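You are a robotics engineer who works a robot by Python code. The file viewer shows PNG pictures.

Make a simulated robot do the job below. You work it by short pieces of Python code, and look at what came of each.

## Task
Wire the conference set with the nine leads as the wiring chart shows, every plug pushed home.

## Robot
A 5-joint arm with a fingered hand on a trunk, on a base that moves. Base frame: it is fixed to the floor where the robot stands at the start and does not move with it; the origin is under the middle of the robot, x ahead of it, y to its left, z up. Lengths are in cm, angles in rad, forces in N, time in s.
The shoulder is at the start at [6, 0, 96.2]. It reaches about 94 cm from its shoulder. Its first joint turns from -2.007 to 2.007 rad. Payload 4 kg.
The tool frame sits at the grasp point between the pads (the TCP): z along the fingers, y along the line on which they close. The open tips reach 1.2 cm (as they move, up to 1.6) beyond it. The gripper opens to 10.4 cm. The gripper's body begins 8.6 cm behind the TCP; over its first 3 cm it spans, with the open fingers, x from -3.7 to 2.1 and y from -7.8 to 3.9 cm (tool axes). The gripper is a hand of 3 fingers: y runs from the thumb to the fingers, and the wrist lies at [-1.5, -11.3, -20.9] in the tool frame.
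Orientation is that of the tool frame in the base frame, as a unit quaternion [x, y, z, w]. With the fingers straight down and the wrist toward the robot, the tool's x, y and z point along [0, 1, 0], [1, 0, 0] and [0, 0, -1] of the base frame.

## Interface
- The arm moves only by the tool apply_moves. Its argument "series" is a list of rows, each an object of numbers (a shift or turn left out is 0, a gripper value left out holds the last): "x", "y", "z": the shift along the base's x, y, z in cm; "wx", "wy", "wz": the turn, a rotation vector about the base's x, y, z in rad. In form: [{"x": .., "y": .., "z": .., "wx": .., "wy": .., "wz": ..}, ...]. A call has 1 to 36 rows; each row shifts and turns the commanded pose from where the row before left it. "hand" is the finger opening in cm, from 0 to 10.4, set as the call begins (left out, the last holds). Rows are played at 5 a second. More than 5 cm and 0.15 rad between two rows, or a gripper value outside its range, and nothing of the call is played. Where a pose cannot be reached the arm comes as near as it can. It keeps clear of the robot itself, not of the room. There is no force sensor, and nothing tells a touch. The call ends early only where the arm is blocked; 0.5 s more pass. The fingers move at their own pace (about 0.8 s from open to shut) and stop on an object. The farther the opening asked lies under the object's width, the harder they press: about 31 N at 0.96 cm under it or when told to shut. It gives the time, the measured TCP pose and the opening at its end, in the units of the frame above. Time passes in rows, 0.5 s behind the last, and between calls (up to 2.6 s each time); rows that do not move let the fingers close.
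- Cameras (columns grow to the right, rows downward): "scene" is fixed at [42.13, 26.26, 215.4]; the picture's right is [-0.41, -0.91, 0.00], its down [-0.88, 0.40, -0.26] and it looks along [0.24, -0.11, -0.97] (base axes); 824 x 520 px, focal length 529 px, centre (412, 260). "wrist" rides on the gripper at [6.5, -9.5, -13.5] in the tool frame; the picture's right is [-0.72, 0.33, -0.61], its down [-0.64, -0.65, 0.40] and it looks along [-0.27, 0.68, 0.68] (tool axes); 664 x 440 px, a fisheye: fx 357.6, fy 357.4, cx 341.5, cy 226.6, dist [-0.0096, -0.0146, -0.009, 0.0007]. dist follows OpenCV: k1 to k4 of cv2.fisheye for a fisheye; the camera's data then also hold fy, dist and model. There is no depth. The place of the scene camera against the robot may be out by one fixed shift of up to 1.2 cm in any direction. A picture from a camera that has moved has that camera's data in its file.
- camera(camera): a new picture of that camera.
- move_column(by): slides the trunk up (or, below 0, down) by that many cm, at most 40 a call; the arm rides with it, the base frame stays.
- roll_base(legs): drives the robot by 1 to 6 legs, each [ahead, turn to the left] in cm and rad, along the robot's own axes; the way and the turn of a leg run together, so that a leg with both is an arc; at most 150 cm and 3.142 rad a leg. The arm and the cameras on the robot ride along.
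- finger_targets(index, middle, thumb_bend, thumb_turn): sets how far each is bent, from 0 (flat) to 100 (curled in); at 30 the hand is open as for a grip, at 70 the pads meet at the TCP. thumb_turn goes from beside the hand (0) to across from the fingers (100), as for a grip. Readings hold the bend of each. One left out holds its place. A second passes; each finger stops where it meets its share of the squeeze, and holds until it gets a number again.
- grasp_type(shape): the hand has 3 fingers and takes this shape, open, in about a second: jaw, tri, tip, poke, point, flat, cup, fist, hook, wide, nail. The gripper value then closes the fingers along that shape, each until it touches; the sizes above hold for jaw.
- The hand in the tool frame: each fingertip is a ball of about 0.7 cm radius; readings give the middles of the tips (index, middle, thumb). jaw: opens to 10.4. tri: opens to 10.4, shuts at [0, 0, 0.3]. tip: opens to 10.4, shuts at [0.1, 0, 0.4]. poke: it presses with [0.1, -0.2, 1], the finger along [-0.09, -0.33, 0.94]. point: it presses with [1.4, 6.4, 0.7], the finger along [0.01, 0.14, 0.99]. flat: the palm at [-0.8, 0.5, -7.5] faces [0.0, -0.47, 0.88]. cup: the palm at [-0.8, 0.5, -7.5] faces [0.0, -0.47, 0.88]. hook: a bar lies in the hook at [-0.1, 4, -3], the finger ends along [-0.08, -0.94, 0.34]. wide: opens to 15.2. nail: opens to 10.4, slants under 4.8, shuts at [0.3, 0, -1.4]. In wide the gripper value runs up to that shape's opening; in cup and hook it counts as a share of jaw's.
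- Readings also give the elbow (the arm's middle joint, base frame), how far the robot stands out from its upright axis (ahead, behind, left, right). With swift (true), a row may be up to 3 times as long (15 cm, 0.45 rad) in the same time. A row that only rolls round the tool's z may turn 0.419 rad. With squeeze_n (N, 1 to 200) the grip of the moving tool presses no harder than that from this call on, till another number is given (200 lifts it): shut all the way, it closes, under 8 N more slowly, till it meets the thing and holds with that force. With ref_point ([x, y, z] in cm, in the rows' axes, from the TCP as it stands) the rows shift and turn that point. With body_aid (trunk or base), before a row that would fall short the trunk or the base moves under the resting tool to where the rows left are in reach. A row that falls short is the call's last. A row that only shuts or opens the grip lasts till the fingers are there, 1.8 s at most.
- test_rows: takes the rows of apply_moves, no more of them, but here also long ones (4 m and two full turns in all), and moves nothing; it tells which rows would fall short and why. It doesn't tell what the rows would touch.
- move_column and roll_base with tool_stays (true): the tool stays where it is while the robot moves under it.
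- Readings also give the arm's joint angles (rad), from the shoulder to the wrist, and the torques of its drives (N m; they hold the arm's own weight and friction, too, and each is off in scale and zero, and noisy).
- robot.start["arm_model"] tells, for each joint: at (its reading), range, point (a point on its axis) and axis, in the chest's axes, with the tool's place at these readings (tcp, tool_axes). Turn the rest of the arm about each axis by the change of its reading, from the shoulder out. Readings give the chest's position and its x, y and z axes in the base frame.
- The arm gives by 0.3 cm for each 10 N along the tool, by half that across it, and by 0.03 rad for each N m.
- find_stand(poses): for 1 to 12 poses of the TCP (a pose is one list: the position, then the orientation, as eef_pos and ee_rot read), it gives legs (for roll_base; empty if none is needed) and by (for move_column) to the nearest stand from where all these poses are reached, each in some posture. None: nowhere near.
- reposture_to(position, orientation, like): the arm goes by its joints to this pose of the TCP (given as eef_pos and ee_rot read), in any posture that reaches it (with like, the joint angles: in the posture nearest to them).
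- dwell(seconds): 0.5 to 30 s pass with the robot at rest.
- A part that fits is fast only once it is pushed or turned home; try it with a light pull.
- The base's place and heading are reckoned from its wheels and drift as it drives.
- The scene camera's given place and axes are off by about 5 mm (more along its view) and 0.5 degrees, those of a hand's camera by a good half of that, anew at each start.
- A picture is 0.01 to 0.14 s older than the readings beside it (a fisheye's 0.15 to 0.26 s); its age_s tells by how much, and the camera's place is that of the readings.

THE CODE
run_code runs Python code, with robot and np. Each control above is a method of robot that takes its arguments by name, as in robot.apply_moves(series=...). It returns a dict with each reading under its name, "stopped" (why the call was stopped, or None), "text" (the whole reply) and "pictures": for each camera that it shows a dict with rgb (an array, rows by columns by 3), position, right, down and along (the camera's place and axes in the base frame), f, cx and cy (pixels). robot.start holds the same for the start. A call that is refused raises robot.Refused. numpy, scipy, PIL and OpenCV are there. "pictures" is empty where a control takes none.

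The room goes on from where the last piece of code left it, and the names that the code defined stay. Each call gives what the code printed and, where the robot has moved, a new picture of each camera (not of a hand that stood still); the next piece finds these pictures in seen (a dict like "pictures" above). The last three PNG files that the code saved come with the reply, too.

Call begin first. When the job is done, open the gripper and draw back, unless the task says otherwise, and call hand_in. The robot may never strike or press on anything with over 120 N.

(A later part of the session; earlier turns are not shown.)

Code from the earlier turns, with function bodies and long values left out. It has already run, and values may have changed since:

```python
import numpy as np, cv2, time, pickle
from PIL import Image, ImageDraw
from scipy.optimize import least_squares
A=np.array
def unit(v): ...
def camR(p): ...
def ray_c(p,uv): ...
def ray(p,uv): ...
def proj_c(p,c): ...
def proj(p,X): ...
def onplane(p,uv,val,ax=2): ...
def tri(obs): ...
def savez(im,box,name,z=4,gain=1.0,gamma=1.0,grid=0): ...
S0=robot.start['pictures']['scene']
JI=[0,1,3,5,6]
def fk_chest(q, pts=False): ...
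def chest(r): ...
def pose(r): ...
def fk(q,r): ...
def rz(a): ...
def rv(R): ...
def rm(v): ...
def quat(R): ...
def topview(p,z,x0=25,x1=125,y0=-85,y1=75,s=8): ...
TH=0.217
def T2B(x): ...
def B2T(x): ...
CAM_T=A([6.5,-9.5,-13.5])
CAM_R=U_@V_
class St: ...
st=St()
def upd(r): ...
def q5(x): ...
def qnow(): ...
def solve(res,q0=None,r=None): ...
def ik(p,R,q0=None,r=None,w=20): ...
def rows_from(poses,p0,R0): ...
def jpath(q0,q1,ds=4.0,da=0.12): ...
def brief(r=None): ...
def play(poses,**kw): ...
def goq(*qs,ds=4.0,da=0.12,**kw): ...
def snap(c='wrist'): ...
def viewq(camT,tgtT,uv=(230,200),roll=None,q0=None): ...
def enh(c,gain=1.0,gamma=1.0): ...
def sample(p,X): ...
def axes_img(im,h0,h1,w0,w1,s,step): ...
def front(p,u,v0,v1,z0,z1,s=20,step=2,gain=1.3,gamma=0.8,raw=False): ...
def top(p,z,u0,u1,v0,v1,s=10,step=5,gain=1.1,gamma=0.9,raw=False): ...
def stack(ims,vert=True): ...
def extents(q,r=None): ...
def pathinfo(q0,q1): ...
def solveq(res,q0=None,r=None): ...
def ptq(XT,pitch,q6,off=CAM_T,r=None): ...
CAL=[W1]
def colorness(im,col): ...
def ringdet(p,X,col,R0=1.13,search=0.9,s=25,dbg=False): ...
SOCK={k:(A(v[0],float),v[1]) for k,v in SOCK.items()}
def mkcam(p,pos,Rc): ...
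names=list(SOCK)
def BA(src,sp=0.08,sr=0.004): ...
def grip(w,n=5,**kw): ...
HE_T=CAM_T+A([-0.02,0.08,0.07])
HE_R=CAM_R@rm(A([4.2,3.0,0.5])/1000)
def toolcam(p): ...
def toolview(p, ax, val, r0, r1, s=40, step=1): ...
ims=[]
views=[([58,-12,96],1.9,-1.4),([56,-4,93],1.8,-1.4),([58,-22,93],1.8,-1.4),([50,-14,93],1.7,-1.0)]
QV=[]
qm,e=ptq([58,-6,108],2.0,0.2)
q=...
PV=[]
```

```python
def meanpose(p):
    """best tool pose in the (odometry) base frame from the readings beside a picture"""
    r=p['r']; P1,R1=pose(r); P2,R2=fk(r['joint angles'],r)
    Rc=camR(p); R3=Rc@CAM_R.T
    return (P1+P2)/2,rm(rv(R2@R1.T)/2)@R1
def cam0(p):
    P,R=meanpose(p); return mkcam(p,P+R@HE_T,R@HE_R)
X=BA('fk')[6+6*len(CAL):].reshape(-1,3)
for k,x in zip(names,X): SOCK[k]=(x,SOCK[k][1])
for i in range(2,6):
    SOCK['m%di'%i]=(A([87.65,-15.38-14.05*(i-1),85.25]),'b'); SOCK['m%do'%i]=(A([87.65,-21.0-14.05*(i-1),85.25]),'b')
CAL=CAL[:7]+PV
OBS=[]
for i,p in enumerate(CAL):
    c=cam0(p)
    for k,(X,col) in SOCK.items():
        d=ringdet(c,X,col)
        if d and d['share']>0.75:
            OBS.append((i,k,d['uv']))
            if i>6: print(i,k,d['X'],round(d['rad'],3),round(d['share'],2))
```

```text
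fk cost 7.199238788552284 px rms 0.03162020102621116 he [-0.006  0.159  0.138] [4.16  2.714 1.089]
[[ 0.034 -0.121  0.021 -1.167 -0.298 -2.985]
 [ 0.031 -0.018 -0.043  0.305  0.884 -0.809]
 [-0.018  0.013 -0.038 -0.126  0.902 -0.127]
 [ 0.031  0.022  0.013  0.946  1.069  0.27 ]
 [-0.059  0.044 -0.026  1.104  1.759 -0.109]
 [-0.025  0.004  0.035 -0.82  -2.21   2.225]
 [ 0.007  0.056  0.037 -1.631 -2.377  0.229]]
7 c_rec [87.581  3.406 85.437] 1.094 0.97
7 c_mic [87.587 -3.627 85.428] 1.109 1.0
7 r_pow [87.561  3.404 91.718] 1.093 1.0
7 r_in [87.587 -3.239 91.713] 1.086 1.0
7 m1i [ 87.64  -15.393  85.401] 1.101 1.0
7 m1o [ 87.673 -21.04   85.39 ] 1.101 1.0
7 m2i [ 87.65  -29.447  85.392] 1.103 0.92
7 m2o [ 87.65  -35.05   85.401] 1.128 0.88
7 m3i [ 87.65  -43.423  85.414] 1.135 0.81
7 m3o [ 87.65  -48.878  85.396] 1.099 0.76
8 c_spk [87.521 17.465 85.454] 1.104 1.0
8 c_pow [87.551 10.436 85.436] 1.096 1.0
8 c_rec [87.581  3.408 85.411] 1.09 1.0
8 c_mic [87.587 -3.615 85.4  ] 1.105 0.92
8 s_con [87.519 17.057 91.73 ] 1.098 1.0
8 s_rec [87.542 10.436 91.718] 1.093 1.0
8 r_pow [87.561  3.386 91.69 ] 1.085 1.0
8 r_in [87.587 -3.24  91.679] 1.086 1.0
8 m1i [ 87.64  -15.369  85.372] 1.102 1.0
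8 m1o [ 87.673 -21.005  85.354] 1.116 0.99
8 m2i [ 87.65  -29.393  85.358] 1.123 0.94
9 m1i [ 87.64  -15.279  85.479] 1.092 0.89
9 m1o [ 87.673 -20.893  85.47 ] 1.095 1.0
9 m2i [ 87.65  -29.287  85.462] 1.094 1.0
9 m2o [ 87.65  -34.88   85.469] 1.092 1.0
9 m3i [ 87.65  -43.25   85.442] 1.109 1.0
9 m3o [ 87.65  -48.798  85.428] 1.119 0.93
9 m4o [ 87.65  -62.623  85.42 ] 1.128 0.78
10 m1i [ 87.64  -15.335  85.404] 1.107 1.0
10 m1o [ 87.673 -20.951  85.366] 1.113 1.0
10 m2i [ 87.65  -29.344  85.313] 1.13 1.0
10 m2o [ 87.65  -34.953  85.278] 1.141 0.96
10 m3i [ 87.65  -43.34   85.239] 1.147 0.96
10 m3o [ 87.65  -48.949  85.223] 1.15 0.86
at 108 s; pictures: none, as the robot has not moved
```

```python
names=[k for k in SOCK if sum(o[1]==k for o in OBS)>=2]; print(names)
OBS=[o for o in OBS if o[1] in names]
UP=['s_con','s_rec','r_pow','r_in']
B=[meanpose(p) for p in CAL]; n=len(CAL)
def unpack(x):
    he=x[:6]; dv=x[6:6+6*n].reshape(n,6); th,u0,z0,z1=x[6+6*n:10+6*n]; V=x[10+6*n:].reshape(-1,2)
    return he,dv,th,u0,z0,z1,V
def res(x):
    he,dv,th,u0,z0,z1,V=unpack(x); out=[]; cams=[]
    for i,(P,R) in enumerate(B):
        R=rm(dv[i,3:])@R; P=P+dv[i,:3]; cams.append((P+R@(CAM_T+he[:3]),R@CAM_R@rm(he[3:])))
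    for i,k,uv in OBS:
        c,Rc=cams[i]; j=names.index(k); X=rz(th)@A([u0+V[j,1],V[j,0],z1 if k in UP else z0])
        out.append((proj_c(CAL[i],(X-c)@Rc)-uv)/0.08)
    return np.r_[np.concatenate(out),he[:3]/0.3,he[3:]/0.006,(dv/A([0.05]*3+[0.0015]*3)).ravel(),V[:,1]/0.03]
s=least_squares(res,np.r_[np.zeros(6+6*n),TH,87.55,85.35,91.6,A([[SOCK[k][0][1],0] for k in names]).ravel()],loss='soft_l1')
he,dv,th,u0,z0,z1,V=unpack(s.x)
print('px rms',np.sqrt(np.mean(s.fun[:2*len(OBS)]**2))*.08,'he',he[:3],he[3:]*1000,th,u0,z0,z1)
print(dv*A([1,1,1,1000,1000,1000])); print(dict(zip(names,V)))
```

```text
['spk', 'c_spk', 'c_pow', 'c_rec', 'c_mic', 's_con', 's_rec', 'r_pow', 'r_in', 'm1i', 'm1o', 'm2i', 'm2o', 'm3i', 'm3o']
px rms 0.049872611326975895 he [-0.031  0.117  0.152] [ 5.71   3.007 -1.858] 0.22192750406266906 87.50680151122481 85.39699967766596 91.63969239384569
[[ 0.022 -0.107  0.008 -0.499 -0.374 -3.581]
 [ 0.036 -0.072  0.     0.03  -0.239 -1.2  ]
 [-0.007  0.022 -0.019  0.282  0.333  0.301]
 [-0.037  0.006 -0.022  1.71   1.368  0.357]
 [-0.004  0.033 -0.003  1.686  0.624 -0.841]
 [-0.038 -0.022  0.033 -1.31  -1.465  1.13 ]
 [ 0.007  0.06   0.05  -0.703 -0.929  1.965]
 [ 0.047  0.082 -0.035  0.364  0.443 -1.319]
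 [ 0.024 -0.008 -0.012 -0.012  0.163 -0.483]
 [-0.031 -0.015 -0.029 -0.328  0.535  0.194]
 [-0.016 -0.007  0.048 -3.355 -1.066  2.648]]
{'spk': array([32.344, -0.   ]), 'c_spk': array([16.89 ,  0.008]), 'c_pow': array([9.896, 0.009]), 'c_rec': array([2.904, 0.005]), 'c_mic': array([-4.072, -0.003]), 's_con': array([16.486, -0.002]), 's_rec': array([ 9.905, -0.003]), 'r_pow': array([ 2.907, -0.001]), 'r_in': array([-3.685, -0.011]), 'm1i': array([-15.766,  -0.003]), 'm1o': array([-21.368,  -0.001]), 'm2i': array([-29.752,  -0.003]), 'm2o': array([-35.347,  -0.01 ]), 'm3i': array([-43.74 ,   0.007]), 'm3o': array([-49.31 ,   0.009])}
at 108 s; pictures: none, as the robot has not moved
```

```python
lib = r'''
TH=0.22193
st.GR=rz(-TH); st.Gt=np.zeros(3)
def B2T(x): return np.asarray(x,float)@st.GR.T+st.Gt
def T2B(x): return (np.asarray(x,float)-st.Gt)@st.GR
HE_T=CAM_T+A([-0.031,0.117,0.152]); HE_R=CAM_R@rm(A([5.71,3.0,-1.86])/1000)
U0=87.5; Z0=85.40; Z1=91.64
SV=dict(spk=32.35,c_spk=16.89,c_pow=9.90,c_rec=2.905,c_mic=-4.075,s_con=16.49,s_rec=9.90,r_pow=2.905,r_in=-3.685)
for i in range(5): SV['m%di'%(i+1)]=-15.768-13.985*i; SV['m%do'%(i+1)]=-21.365-13.985*i
SC=dict(spk='r',c_spk='r',c_pow='y',c_rec='g',c_mic='b',s_con='y',s_rec='y',r_pow='y',r_in='g')
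SOCK={k:(A([U0,v,Z1 if k in('s_con','s_rec','r_pow','r_in') else Z0]),SC.get(k,'b')) for k,v in SV.items()}
def mkcam(p,pos,Rc):
    d=dict(p); d['position']=pos; d['right'],d['down'],d['along']=Rc[:,0],Rc[:,1],Rc[:,2]; return d
def toT(P,R): return B2T(P),st.GR@R
def fkT(q,r=None): return toT(*fk(q,r or st.r))
def readpose(r):
    P1,R1=pose(r); P2,R2=fk(r['joint angles'],r)
    return toT((P1+P2)/2,rm(rv(R2@R1.T)/2)@R1)
def withtool(p,P,R):
    c=mkcam(p,P+R@HE_T,R@HE_R); c['P']=P; c['R']=R; return c
def front(p,u,v0,v1,z0,z1,s=20,step=2,gain=1.3,gamma=0.8,raw=False):
    vs=np.arange(v1,v0,-1/s); zs=np.arange(z1,z0,-1/s)
    im=sample(p,np.stack(np.broadcast_arrays(float(u),vs[None,:],zs[:,None]),-1))
    if raw: return im,vs,zs
    return axes_img(enh(im,gain,gamma),z1,z0,v1,v0,s,step)
def top(p,z,u0,u1,v0,v1,s=10,step=5,gain=1.1,gamma=0.9,raw=False):
    vs=np.arange(v1,v0,-1/s); us=np.arange(u1,u0,-1/s)
    im=sample(p,np.stack(np.broadcast_arrays(us[:,None],vs[None,:],float(z)),-1))
    if raw: return im,vs,us
    return axes_img(enh(im,gain,gamma),u1,u0,v1,v0,s,step)
'''
src7=open('lib7.py').read().replace('T2B(X)','X').replace('T2B(Xc)','Xc')
lib+=src7+r'''
def rings(c,search=0.9,minshare=0.72,skip=()):
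    out={}
    for k,(X,col) in SOCK.items():
        if k in skip: continue
        d=X-c['position']; L=np.linalg.norm(d)
        if L>55 or d[0]/L<0.25: continue
        o=ringdet(c,X,col,R0=1.11,search=search)
        if o and o['share']>=minshare and abs(o['rad']-1.105)<0.06: out[k]=o
    return out
def refine(c,search=0.9,sp=0.06,sr=0.0018,verbose=False,minshare=0.72,skip=()):
    """refine the tool pose of a wrist picture on the socket rings"""
    O=rings(c,search,minshare,skip); c['rings']=O
    if not O: 
        if verbose: print('no rings')
        return c
    P,R=c['P'],c['R']; Xs=A([SOCK[k][0] for k in O]); UV=A([o['uv'] for o in O.values()])
    def res(x):
        Q=rm(x[3:])@R
        return np.r_[((proj_c(c,(Xs-P-x[:3]-Q@HE_T)@(Q@HE_R))-UV)/0.1).ravel(),x[:3]/sp,x[3:]/sr]
    s=least_squares(res,np.zeros(6),loss='soft_l1',f_scale=2)
    if verbose: print('rings',list(O),'dP',s.x[:3],'dR(mrad)',np.round(s.x[3:]*1000,1),'rms px %.2f'%(0.1*np.sqrt(np.mean(s.fun[:-6]**2))))
    c2=withtool(c,P+s.x[:3],rm(s.x[3:])@R); c2['dx']=s.x; return c2
def look(wait=0.5,ref=True,**kw):
    if wait: upd(robot.dwell(seconds=wait))
    p=robot.camera(camera='wrist')['pictures']['wrist']
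    p['r']={k:v for k,v in st.r.items() if k not in('pictures','text')}
    c=withtool(p,*readpose(st.r))
    if ref: c=refine(c,**kw)
    st.log.append(c); return c
def vview(c,X,half=3.0,n=500,up=(0,0,1),gain=1.2,gamma=0.85):
    """virtual pinhole view aimed at X; returns image and projector"""
    w=unit(A(X,float)-c['position']); r=unit(np.cross(w,up)); d=np.cross(w,r); L=np.linalg.norm(X-c['position'])
    a=np.linspace(-half,half,n); G=X+a[None,:,None]*r+a[:,None,None]*d
    def pr(Y):
        e=np.asarray(Y)-c['position']; k=L/(e@w)
        return np.stack([((e@r)*k+half)/(2*half)*(n-1),((e@d)*k+half)/(2*half)*(n-1)],-1)
    return Image.fromarray(enh(sample(c,G),gain,gamma)),pr
'''
open('lib8.py','w').write(lib)
B=[meanpose(p) for p in CAL]
exec(lib)
CT=[refine(withtool(p,*toT(*b)),verbose=True) for p,b in zip(CAL,B)]
b=A([69,-12.3,81]); y=A([65.5,-4,81]); rd=A([73.5,-27.5,81])
stack([stack([vview(CT[i],b,3.5,450)[0] for i in (7,8,6)],False),stack([vview(CT[8],y,3.5,450)[0],vview(CT[9],rd,3.5,450)[0],vview(CT[9],A([73,-37.5,81]),3.5,450)[0]],False)]).save('a.png')
```

```text
rings ['spk', 'c_spk', 'c_pow', 'c_rec', 'c_mic', 's_con', 's_rec', 'r_pow', 'r_in', 'm1i', 'm1o', 'm2i'] dP [-0.008 -0.117  0.019] dR(mrad) [-0.5  0.1 -3.4] rms px 0.04
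rings ['c_spk', 'c_pow', 'c_rec', 'c_mic', 's_con', 's_rec', 'r_pow', 'r_in', 'm1i', 'm1o'] dP [ 0.015 -0.081  0.013] dR(mrad) [ 0.   0.6 -1. ] rms px 0.04
rings ['c_mic', 'r_in', 'm1i', 'm1o', 'm2i', 'm2o'] dP [ 0.     0.024 -0.017] dR(mrad) [0.2 0.5 0.1] rms px 0.02
rings ['spk', 'c_spk', 'c_pow', 'c_rec', 'c_mic', 's_con', 's_rec', 'r_pow'] dP [-0.046  0.018 -0.014] dR(mrad) [2.  1.2 0.1] rms px 0.05
rings ['spk', 'c_spk', 'c_pow', 'c_rec', 's_con', 's_rec', 'r_pow', 'r_in'] dP [0.001 0.027 0.008] dR(mrad) [ 2.1  1.2 -0.6] rms px 0.05
rings ['c_spk', 'c_pow', 'c_rec', 'c_mic', 's_rec', 'r_pow', 'r_in', 'm1i', 'm1o'] dP [-0.04  -0.017  0.046] dR(mrad) [-1.5 -0.2  1.3] rms px 0.05
rings ['c_spk', 'c_rec', 'c_mic', 'r_pow', 'r_in', 'm1i', 'm1o'] dP [0.014 0.049 0.054] dR(mrad) [-0.7 -0.6  2.4] rms px 0.04
rings ['c_rec', 'c_mic', 'r_pow', 'r_in', 'm1i', 'm1o', 'm2i', 'm2o', 'm3i', 'm3o'] dP [ 0.054  0.087 -0.027] dR(mrad) [ 0.2  0.6 -2.3] rms px 0.10
rings ['c_spk', 'c_pow', 'c_rec', 'c_mic', 's_con', 's_rec', 'r_pow', 'r_in', 'm1i', 'm1o', 'm2i'] dP [ 0.022 -0.015  0.002] dR(mrad) [ 0.   1.  -0.3] rms px 0.05
rings ['m1i', 'm1o', 'm2i', 'm2o', 'm3i', 'm3o', 'm4i'] dP [-0.039  0.032 -0.024] dR(mrad) [-0.7  0.6 -2. ] rms px 0.08
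rings ['m1i', 'm1o', 'm2i', 'm2o', 'm3i', 'm3o'] dP [-0.013  0.053  0.04 ] dR(mrad) [-3.7 -0.7  0.3] rms px 0.06
at 108 s; pictures: a.png
```

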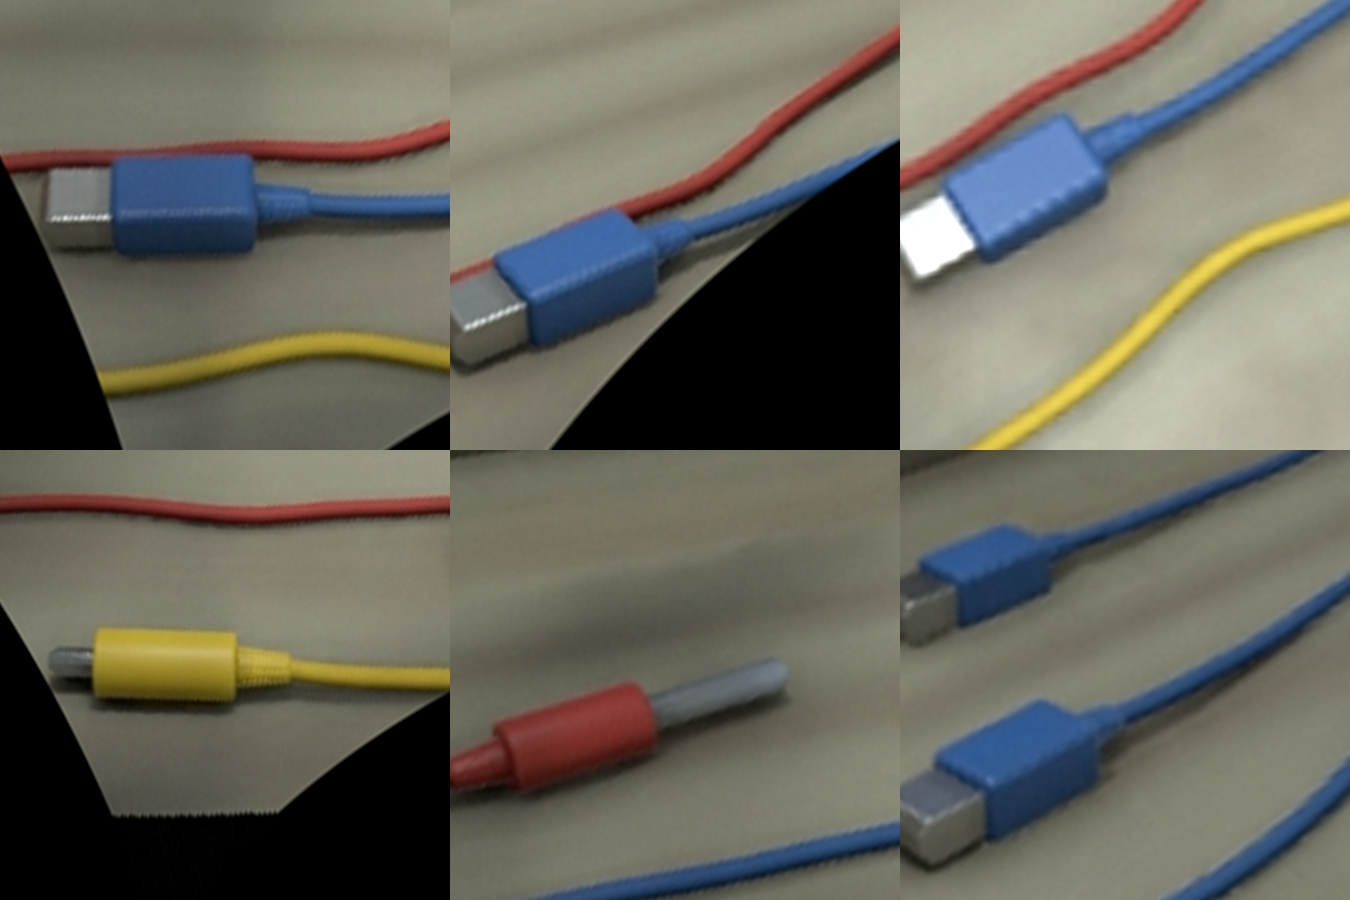

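```python
lib = r'''
DIM={'b':dict(Lb=2.2,wb=0.68,hb=0.5,Lt=1.0,wt=0.57,ht=0.38,rr=0.1,rt=0.1),
     'y':dict(Lb=2.2,rb=0.55,Lt=0.75,rp=0.25),'r':dict(Lb=2.2,rb=0.55,Lt=2.2,rp=0.3),'g':dict(Lb=2.2,rb=0.5,Lt=1.2,rp=0.17)}
def box_edges(lo,hi,r,cam):
    """list of (edge id, function giving point and outward normal) for the outline of a rounded box"""
    E=[]
    for ax in range(3):
        a,b=[i for i in range(3) if i!=ax]
        for sa in(-1,1):
            for sb in(-1,1):
                fa=(cam[a]-hi[a]+r>0) if sa>0 else (cam[a]-lo[a]-r<0)
                fb=(cam[b]-hi[b]+r>0) if sb>0 else (cam[b]-lo[b]-r<0)
                if fa!=fb: E.append((ax,a,b,sa,sb))
    return E
def box_pts(lo,hi,r,cam,e,ts):
    ax,a,b,sa,sb=e; P=np.zeros((len(ts),3))
    P[:,ax]=lo[ax]+r+(hi[ax]-lo[ax]-2*r)*ts; P[:,a]=hi[a]-r if sa>0 else lo[a]+r; P[:,b]=hi[b]-r if sb>0 else lo[b]+r
    t=np.eye(3)[ax]; n=unit(np.cross(t,cam-P)); o=np.zeros(3); o[a]=sa; o[b]=sb
    n*=np.sign(n@o)[:,None]
    return P+r*n,n
def feats(col,D,cam):
    """features chosen for a camera place (plug frame): list of (kind, spec)"""
    F=[]
    if col=='b':
        for e in box_edges(A([-D['Lb'],-D['wb'],-D['hb']]),A([0,D['wb'],D['hb']]),D['rr'],cam): F.append(('body',('bb',e,np.linspace(.04,.96,14 if e[0]==0 else 9))))
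        for e in box_edges(A([-.2,-D['wt'],-D['ht']]),A([D['Lt'],D['wt'],D['ht']]),D['rt'],cam):
            if e[0]==0: F.append(('metal',('bt',e,np.linspace(.25,.95,7))))
            elif not(e[1]==0 and e[3]<0): F.append(('metal',('bt',e,np.linspace(.05,.95,8))))
        if cam[0]>0.1:
            if abs(cam[2])>D['ht']+1: F.append(('body',('bj',(2,np.sign(cam[2])),np.linspace(-.8,.8,7))))
            if abs(cam[1])>D['wt']+3: F.append(('body',('bj',(1,np.sign(cam[1])),np.linspace(-.7,.7,5))))
    else:
        for s in(-1,1):
            F.append(('body',('cs',s,np.linspace(.05,.95,14)))); F.append(('metal',('ps',s,np.linspace(.1,.95,int(4+D['Lt']*5)))))
        an=np.linspace(-1.3,1.3,13)
        F.append(('body',('cc',(0,cam[0]<0),an))); F.append(('body',('cc',(1,cam[0]>-D['Lb']),an)))
        F.append(('metal',('pt',0,np.linspace(-1.1,1.1,7))))
    return F
def fpts(col,D,cam,spec):
    k,e,ts=spec
    if k=='bb': return box_pts(A([-D['Lb'],-D['wb'],-D['hb']]),A([0,D['wb'],D['hb']]),D['rr'],cam,e,ts)
    if k=='bt': return box_pts(A([-.2,-D['wt'],-D['ht']]),A([D['Lt'],D['wt'],D['ht']]),D['rt'],cam,e,ts)
    if k=='bj':
        P=np.zeros((len(ts),3)); ax,s=e
        if ax==2: P[:,2]=s*D['ht']; P[:,1]=ts*D['wt']
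        else: P[:,1]=s*D['wt']; P[:,2]=ts*D['ht']
        n=unit(np.cross(np.eye(3)[3-ax],cam-P)); n*=np.sign(n[:,:1]); return P,n
    ex=A([1.,0,0]); cr=unit(A([0,cam[1],cam[2]])); cs=np.cross(ex,cr); rho=np.hypot(cam[1],cam[2])
    if k in('cs','ps'):
        r=D['rb'] if k=='cs' else D['rp']; sn=r/rho; n=cr*sn+e*cs*np.sqrt(1-sn*sn)
        x=-D['Lb']*ts if k=='cs' else (D['Lt']-D['rp'])*ts
        return x[:,None]*ex+r*n,np.tile(n,(len(ts),1))
    if k=='cc':
        end,near=e; sg=1 if near else -1
        rad=sg*cr*np.cos(ts)[:,None]+cs*np.sin(ts)[:,None]; P=-D['Lb']*end*ex+D['rb']*rad
        n=unit(np.cross(np.cross(ex,rad),cam-P)); o=(1-2*end)*ex+rad
        return P,n*np.sign((n*o).sum(1))[:,None]
    if k=='pt':
        c=(D['Lt']-D['rp'])*ex; w=unit(cam-c); f=unit(ex-w*w[0]); n=f*np.cos(ts)[:,None]+np.cross(w,f)*np.sin(ts)[:,None]
        return c+D['rp']*n,n
def inside(col,D,P,m):
    x=P[...,0]; r=np.hypot(P[...,1],P[...,2])
    boot=(x<-D['Lb'])&(x>-D['Lb']-1.0)&(r<0.33+m)
    if col=='b':
        body=(x<m)&(x>-D['Lb']-m)&(np.abs(P[...,1])<D['wb']+m)&(np.abs(P[...,2])<D['hb']+m)
        pin=(x>0)&(x<D['Lt']+m)&(np.abs(P[...,1])<D['wt']+m)&(np.abs(P[...,2])<D['ht']+m)
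    else:
        body=(x<m)&(x>-D['Lb']-m)&(r<D['rb']+m); pin=(x>0)&(x<D['Lt']+m)&(r<D['rp']+m)
    return body,pin,boot
def visible(col,D,cam,P,kind,k):
    w=unit(cam-P); ts=np.linspace(0.06,3,40)
    Fr=inside(col,D,P[:,None]+w[:,None]*ts[:,None],0.04); Bk=inside(col,D,P[:,None]-w[:,None]*ts[:,None],0.04)
    if k=='bj': return np.ones(len(P),bool)
    if kind=='body': return ~(Fr[1].any(1)|Fr[2].any(1)|Bk[2].any(1))
    return ~Fr[0].any(1)
def capsule_occl(c,Xw,caps):
    bad=np.zeros(len(Xw),bool)
    for a,b,r in caps:
        for t in np.linspace(0,1,6):
            s=a+(b-a)*t-c['position']; d=Xw-c['position']; L=np.linalg.norm(d,axis=1); d=d/L[:,None]; k=d@s
            bad|=(np.linalg.norm(s-d*k[:,None],axis=1)<r)&(k<L-0.15)
    return bad
def measure(c,col,D,p,R,rad,caps=(),metal=True):
    cam=R.T@(c['position']-p); M=[]
    if 'f32' not in c: c['f32']=cv2.GaussianBlur(c['rgb'].astype(np.float32),(0,0),0.5)
    ss=np.arange(-rad-1.5,rad+1.51,0.25)
    for kind,spec in feats(col,D,cam):
        if kind=='metal' and not metal: continue
        P,n=fpts(col,D,cam,spec); ok=visible(col,D,cam,P,kind,spec[0]); Xw=p+P@R.T
        ok&=~capsule_occl(c,Xw,caps)
        uv=proj(c,Xw); nv=unit(proj(c,Xw+0.02*n@R.T)-uv); tv=nv[:,::-1]*A([1,-1])
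        ok&=(uv[:,0]>4)&(uv[:,0]<659)&(uv[:,1]>4)&(uv[:,1]<435)
        V=0
        for o in(-.8,0,.8):
            G=(uv[:,None]+nv[:,None]*ss[:,None]+o*tv[:,None]).astype(np.float32)
            V=V+cv2.remap(c['f32'],G[...,0],G[...,1],cv2.INTER_CUBIC)/3
        if kind=='body':
            Cn=colorness(V,col); g=Cn[:,:-6]-Cn[:,6:]; thr=9
        else:
            g=np.linalg.norm(V[:,:-6]-V[:,6:],axis=2); thr=14
        sm=ss[3:-3]; sc=g*np.exp(-0.5*(sm/(rad*1.0))**2); j=sc.argmax(1); off=np.zeros(len(P)); w=np.zeros(len(P))
        for i in range(len(P)):
            k=j[i]
            while 0<k<len(sm)-1 and max(g[i,k-1],g[i,k+1])>g[i,k]: k+=1 if g[i,k+1]>g[i,k-1] else -1
            if k<2 or k>len(sm)-3 or g[i,k]<thr: ok[i]=False; continue
            a,b,cc=g[i,k-2],g[i,k],g[i,k+2]; den=a-2*b+cc
            off[i]=sm[k]+(np.clip(0.5*(a-cc)/den,-1,1)*0.5 if den<0 else 0); w[i]=min(1,g[i,k]/(2.5*thr))*(1 if kind=='body' else 0.7)
        if ok.any(): M.append(dict(spec=(spec[0],spec[1],spec[2][ok]),uv=(uv+nv*off[:,None])[ok],nv=nv[ok],w=w[ok],kind=kind))
    return M
def edge_res(c,col,D,p,R,M):
    cam=R.T@(c['position']-p)
    if not M: return np.zeros(0)
    P=np.concatenate([fpts(col,D,cam,m['spec'])[0] for m in M]); uv=proj(c,p+P@R.T)
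    return ((uv-np.concatenate([m['uv'] for m in M]))*np.concatenate([m['nv'] for m in M])).sum(1)*np.concatenate([m['w'] for m in M])
def fitplug(cs,col,p,R,sp=(1,1,1),sr=(.3,.3,.3),dims=(),rads=(5,3,2,1.5,1.5),caps=(),extra=None,D=None,metal=True,spx=0.5):
    """priors sp (world axes, cm) and sr (plug axes, rad) about the given pose"""
    D=dict(D or DIM[col]); p0=A(p,float); R0=R; x=np.r_[np.zeros(6),[D[k] for k in dims]]; d0=x[6:].copy()
    sr=A(sr,float)
    if col!='b': sr[0]=0.001
    def un(x): return p0+x[:3],R0@rm(x[3:6]),{**D,**dict(zip(dims,x[6:]))}
    for rad in rads:
        p,R,Dx=un(x); Ms=[measure(c,col,Dx,p,R,rad,caps,metal) for c in cs]
        def res(x):
            p,R,Dx=un(x)
            e=np.concatenate([edge_res(c,col,Dx,p,R,M) for c,M in zip(cs,Ms)])/spx
            f=max(rad/3,0.4)/spx; e=np.sign(e)*f*np.sqrt(np.log1p((e/f)**2))
            return np.r_[e,x[:3]/A(sp),x[3:6]/sr,(x[6:]-d0)/0.15,extra(p,R) if extra else []]
        s=least_squares(res,x,x_scale=0.1,max_nfev=15); x=s.x
    p,R,Dx=un(x); e=np.concatenate([edge_res(c,col,Dx,p,R,M) for c,M in zip(cs,Ms)])
    try: sd=np.sqrt(np.diag(np.linalg.inv(s.jac.T@s.jac)))
    except Exception: sd=np.zeros(len(x))
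    return dict(p=p,R=R,D=Dx,Ms=Ms,n=len(e),inl=int((np.abs(e)<0.4).sum()),med=float(np.median(np.abs(e))) if len(e) else 9,sd=sd,col=col)
def drawfit(c,f,i=0,half=2.6,n=450,up=None,extra=()):
    col=f['col']; D=f['D']; p,R=f['p'],f['R']
    if up is None: up=(0,0,1)
    X=p+R[:,0]*(D['Lt']-D['Lb'])/2; I,pr=vview(c,X,half,n,up); d=ImageDraw.Draw(I); cam=R.T@(c['position']-p)
    for kind,spec in feats(col,D,cam):
        P,_=fpts(col,D,cam,spec); ok=visible(col,D,cam,P,kind,spec[0])
        for a in pr(p+P[ok]@R.T): d.ellipse([a[0]-1,a[1]-1,a[0]+1,a[1]+1],fill=(255,0,255))
    if f.get('Ms'):
        for m in f['Ms'][i]:
            for a in pr(c['position']+ray(c,m['uv'])*10): d.ellipse([a[0]-1,a[1]-1,a[0]+1,a[1]+1],fill=(0,255,0))
    for Y in extra:
        a=pr(A(Y,float)); d.line([a[0]-6,a[1],a[0]+6,a[1]],fill=(255,128,0)); d.line([a[0],a[1]-6,a[0],a[1]+6],fill=(255,128,0))
    return I
def ypr(R):
    return np.degrees([np.arctan2(R[1,0],R[0,0]),np.arcsin(R[2,0]),np.arctan2(R[2,1],R[2,2])])
'''
open('lib9.py','w').write(lib); exec(lib)
stack([top(CT[i],81.3,62,76,-18,-6,35,1) for i in (7,6,10)],False).save('a.png')
```

```text
at 108 s; pictures: a.png
```

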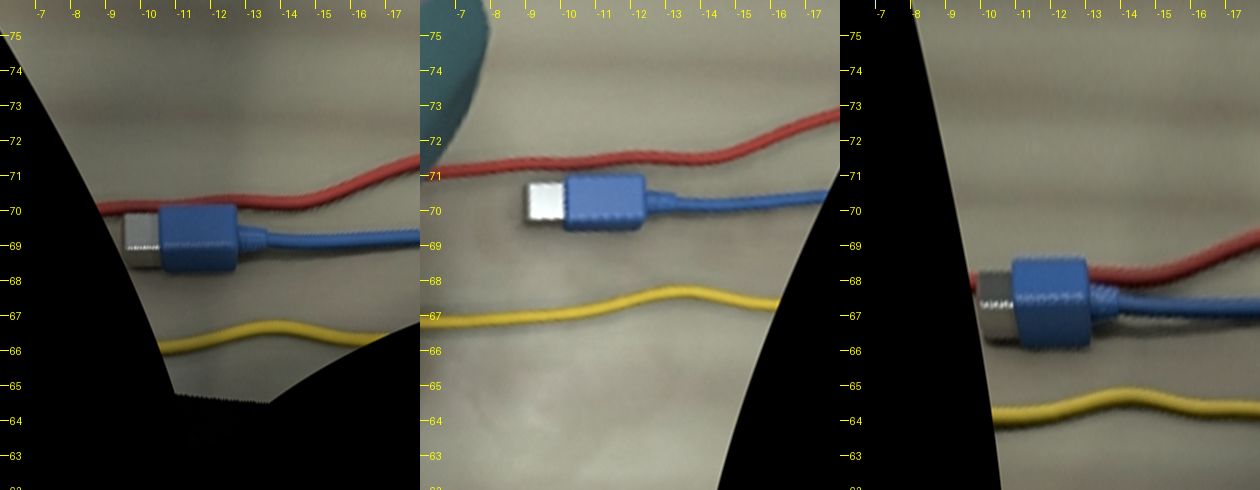

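```python
DIM['b']=dict(Lb=2.55,wb=0.8,hb=0.58,Lt=1.2,wt=0.62,ht=0.42,rr=0.1,rt=0.1)
X,_=tri([(CT[6],proj(CT[6],A([70.25,-11.3,81.3]))),(CT[7],proj(CT[7],A([69.2,-11.6,81.3]))),(CT[10],proj(CT[10],A([67.35,-11.95,81.3])))]); print(X,_)
cs=[CT[i] for i in (6,7,8,10)]
f=fitplug(cs,'b',X+A([0,1.27,0]),rz(np.pi/2),dims=('Lb','wb','hb','Lt','wt','ht'),rads=(4,3,2,1.5,1.5,1.5))
print(f['p'],ypr(f['R']),f['D'],f['n'],f['inl'],f['med'],f['sd'])
stack([stack([drawfit(c,f,i) for i,c in enumerate(cs[:2])],False),stack([drawfit(c,f,i+2) for i,c in enumerate(cs[2:])],False)]).save('a.png')
stack([top(CT[8],78.7,62,76,-8,4,30,1),top(CT[9],78.7,70,84,-36,-24,30,1),top(CT[1],78.7,70,84,-36,-24,30,1)],False).save('b.png')
```

```text
[ 71.115 -11.53   78.787] [array([0.9, 1.3]), array([-0.3,  0.5]), array([0.3, 1.1])]
[ 71.121 -10.323  78.618] [90.858 -2.859  1.879] {'Lb': np.float64(2.5261162868368863), 'wb': np.float64(0.7020395807759149), 'hb': np.float64(0.6297325144898889), 'Lt': np.float64(1.115433457632648), 'wt': np.float64(0.5290901862357402), 'ht': np.float64(0.628464980372834), 'rr': 0.1, 'rt': 0.1} 315 263 0.17986967440784987 [0.011 0.007 0.012 0.028 0.008 0.007 0.01  0.015 0.017 0.011 0.021 0.02 ]
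at 108 s; pictures: a.png, b.png
```

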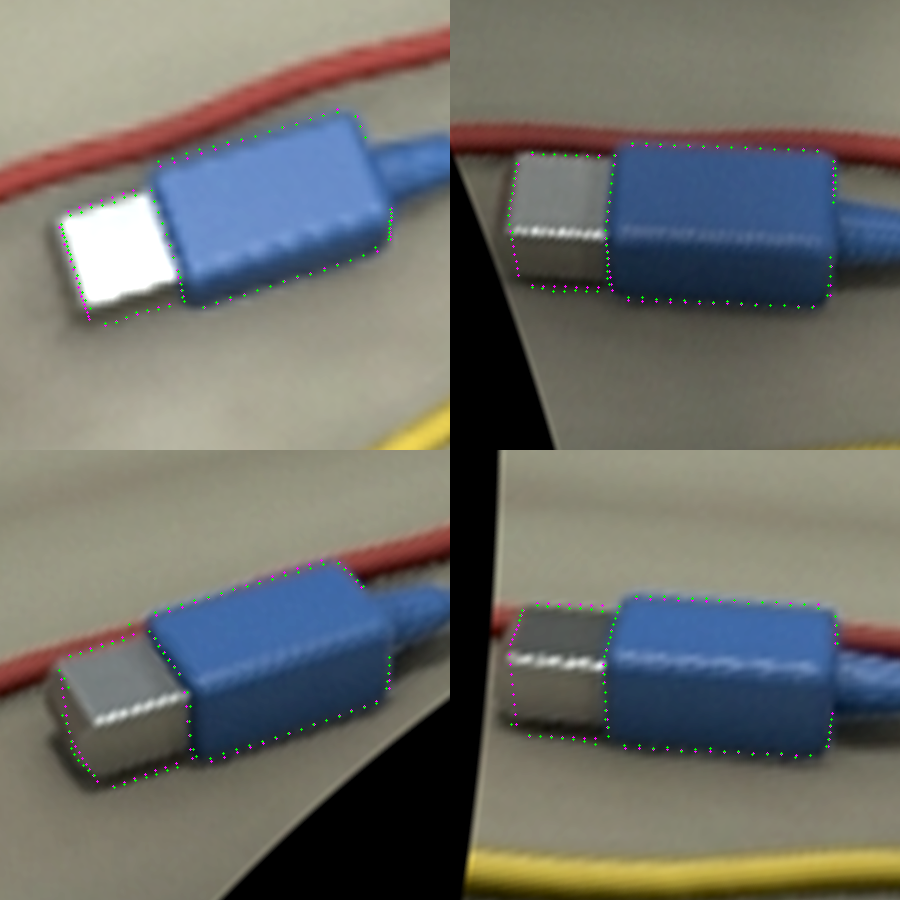

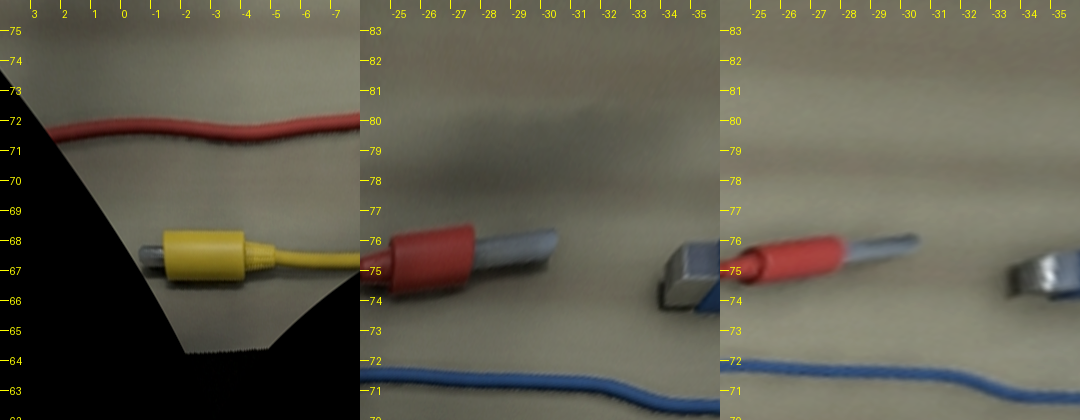

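```python
DIM['b']=dict(Lb=2.55,wb=0.71,hb=0.6,Lt=1.2,wt=0.58,ht=0.42,rr=0.1,rt=0.08)
cs=[CT[i] for i in (6,7,8,10)]
f=fitplug(cs,'b',f['p'],rz(np.pi/2),sr=(.01,.01,.3),dims=('Lb','wb','hb'),rads=(3,2,1.5,1.5,1.5),metal=False)
def pf(f): print(f['p'],ypr(f['R']),{k:round(float(v),3) for k,v in f['D'].items()},f['n'],f['inl'],round(f['med'],2))
pf(f); ims=[drawfit(cs[1],f,1),drawfit(cs[2],f,2)]
DIM['y']=dict(Lb=2.6,rb=0.62,Lt=0.9,rp=0.27); DIM['r']=dict(Lb=2.6,rb=0.62,Lt=2.6,rp=0.31)
cs=[CT[8],CT[6]]
fy=fitplug(cs,'y',A([67.5,-1.45,78.62]),rz(np.pi/2),sp=(1,1,.05),sr=(.01,.02,.3),dims=('Lb','rb','Lt','rp'),rads=(3,2,1.5,1.5,1.5)); pf(fy); ims.append(drawfit(cs[0],fy,0))
cs=[CT[9],CT[7],CT[1],CT[10],CT[2]]
fr=fitplug(cs,'r',A([75.55,-27.8,78.62]),rz(-np.pi/2+.1),sr=(.01,.02,.3),dims=('Lb','rb','Lt','rp'),rads=(3,2,1.5,1.5,1.5)); pf(fr)
ims+= [drawfit(cs[i],fr,i,3.2) for i in (0,1,2)]
stack([stack(ims[:3],False),stack(ims[3:],False)]).save('a.png')
top(CT[1],78.6,50,85,-45,0,25,2).save('b.png')
```

```text
[ 71.112 -10.311  78.699] [91.065  0.058  0.215] {'Lb': 2.524, 'wb': 0.715, 'hb': 0.611, 'Lt': 1.2, 'wt': 0.58, 'ht': 0.42, 'rr': 0.1, 'rt': 0.08} 217 202 0.11
[67.501 -1.555 78.674] [88.855 -1.175 -0.012] {'Lb': 2.551, 'rb': 0.632, 'Lt': 0.963, 'rp': 0.28} 83 78 0.05
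[ 75.516 -27.545  78.695] [-81.836  -0.541   0.011] {'Lb': 2.468, 'rb': 0.601, 'Lt': 2.965, 'rp': 0.311} 359 338 0.12
at 108 s; pictures: a.png, b.png
```

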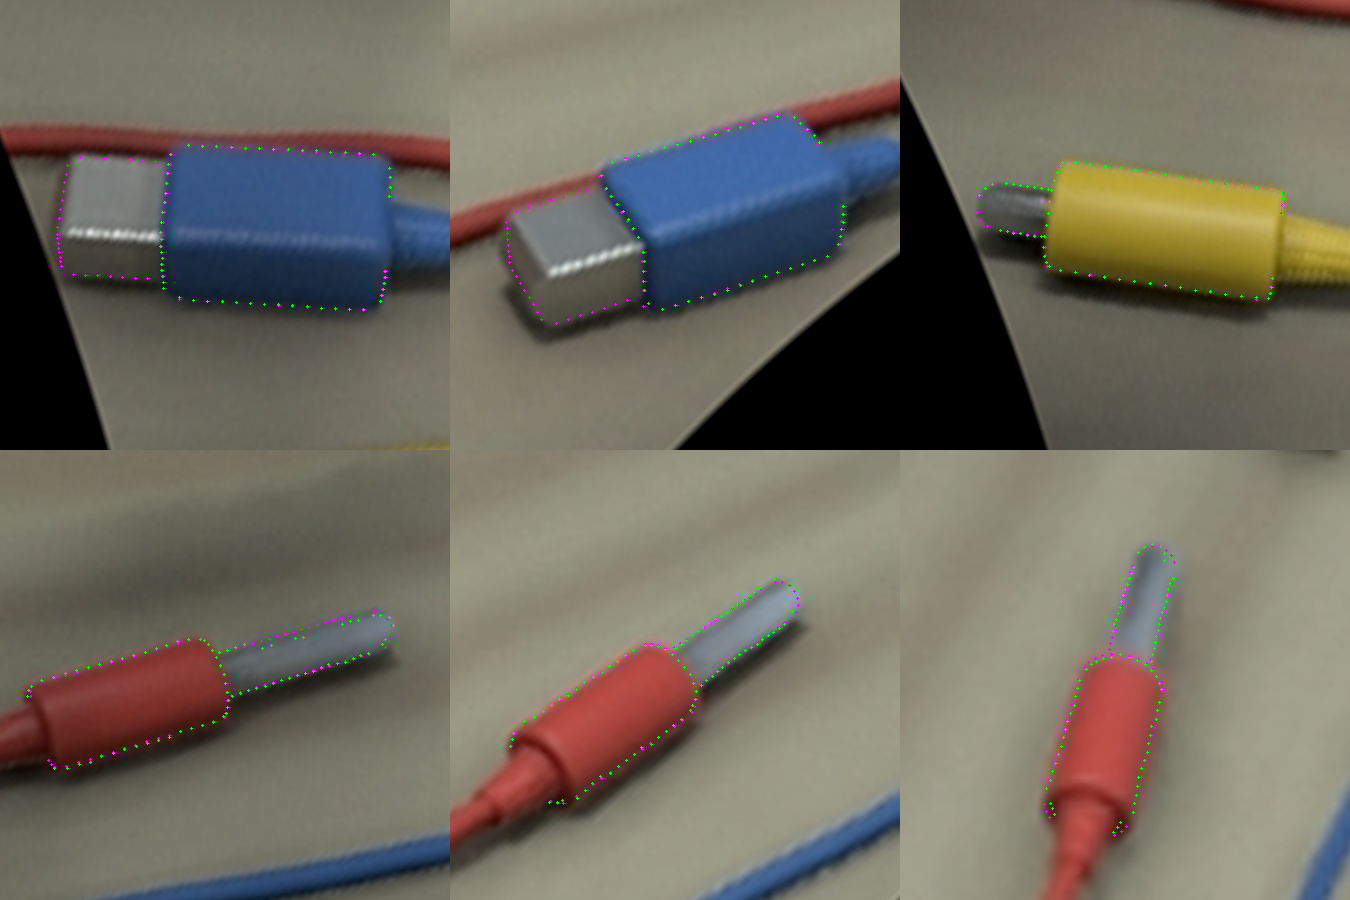

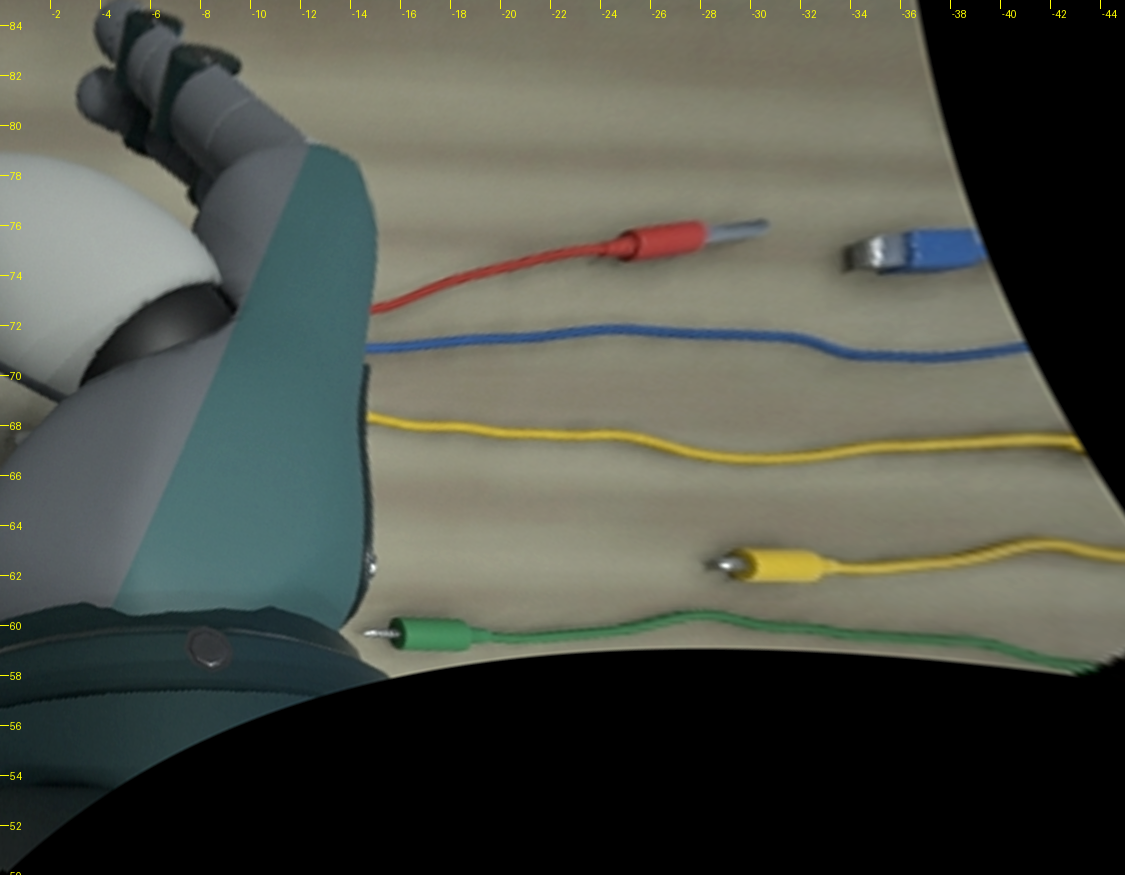

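```python
ZT=78.09
DIM['b']=dict(Lb=2.52,wb=0.712,hb=0.61,Lt=1.2,wt=0.58,ht=0.41,rr=0.1,rt=0.08)
DIM['y']=dict(Lb=2.52,rb=0.615,Lt=0.96,rp=0.275); DIM['r']=dict(Lb=2.5,rb=0.605,Lt=2.98,rp=0.315); DIM['g']=dict(Lb=2.5,rb=0.605,Lt=1.4,rp=0.175)
SR0=rz(-TH)@camR(S0); SP0=rz(-TH)@S0['position']
Sc=mkcam(S0,SP0,SR0)
stack([top(Sc,78.7,40,110,-95,55,9,5)]).save('a.png')
stack([savez(CT[7]['rgb'],(200,150,540,440),None,2,1.3,.7,20),savez(CT[9]['rgb'],(200,150,540,440),None,2,1.3,.7,20)],False).save('b.png')
savez(S0['rgb'],(180,80,500,350),'c.png',4,1.3,.8,20)
```

```text
at 108 s; pictures: a.png, b.png, c.png
```

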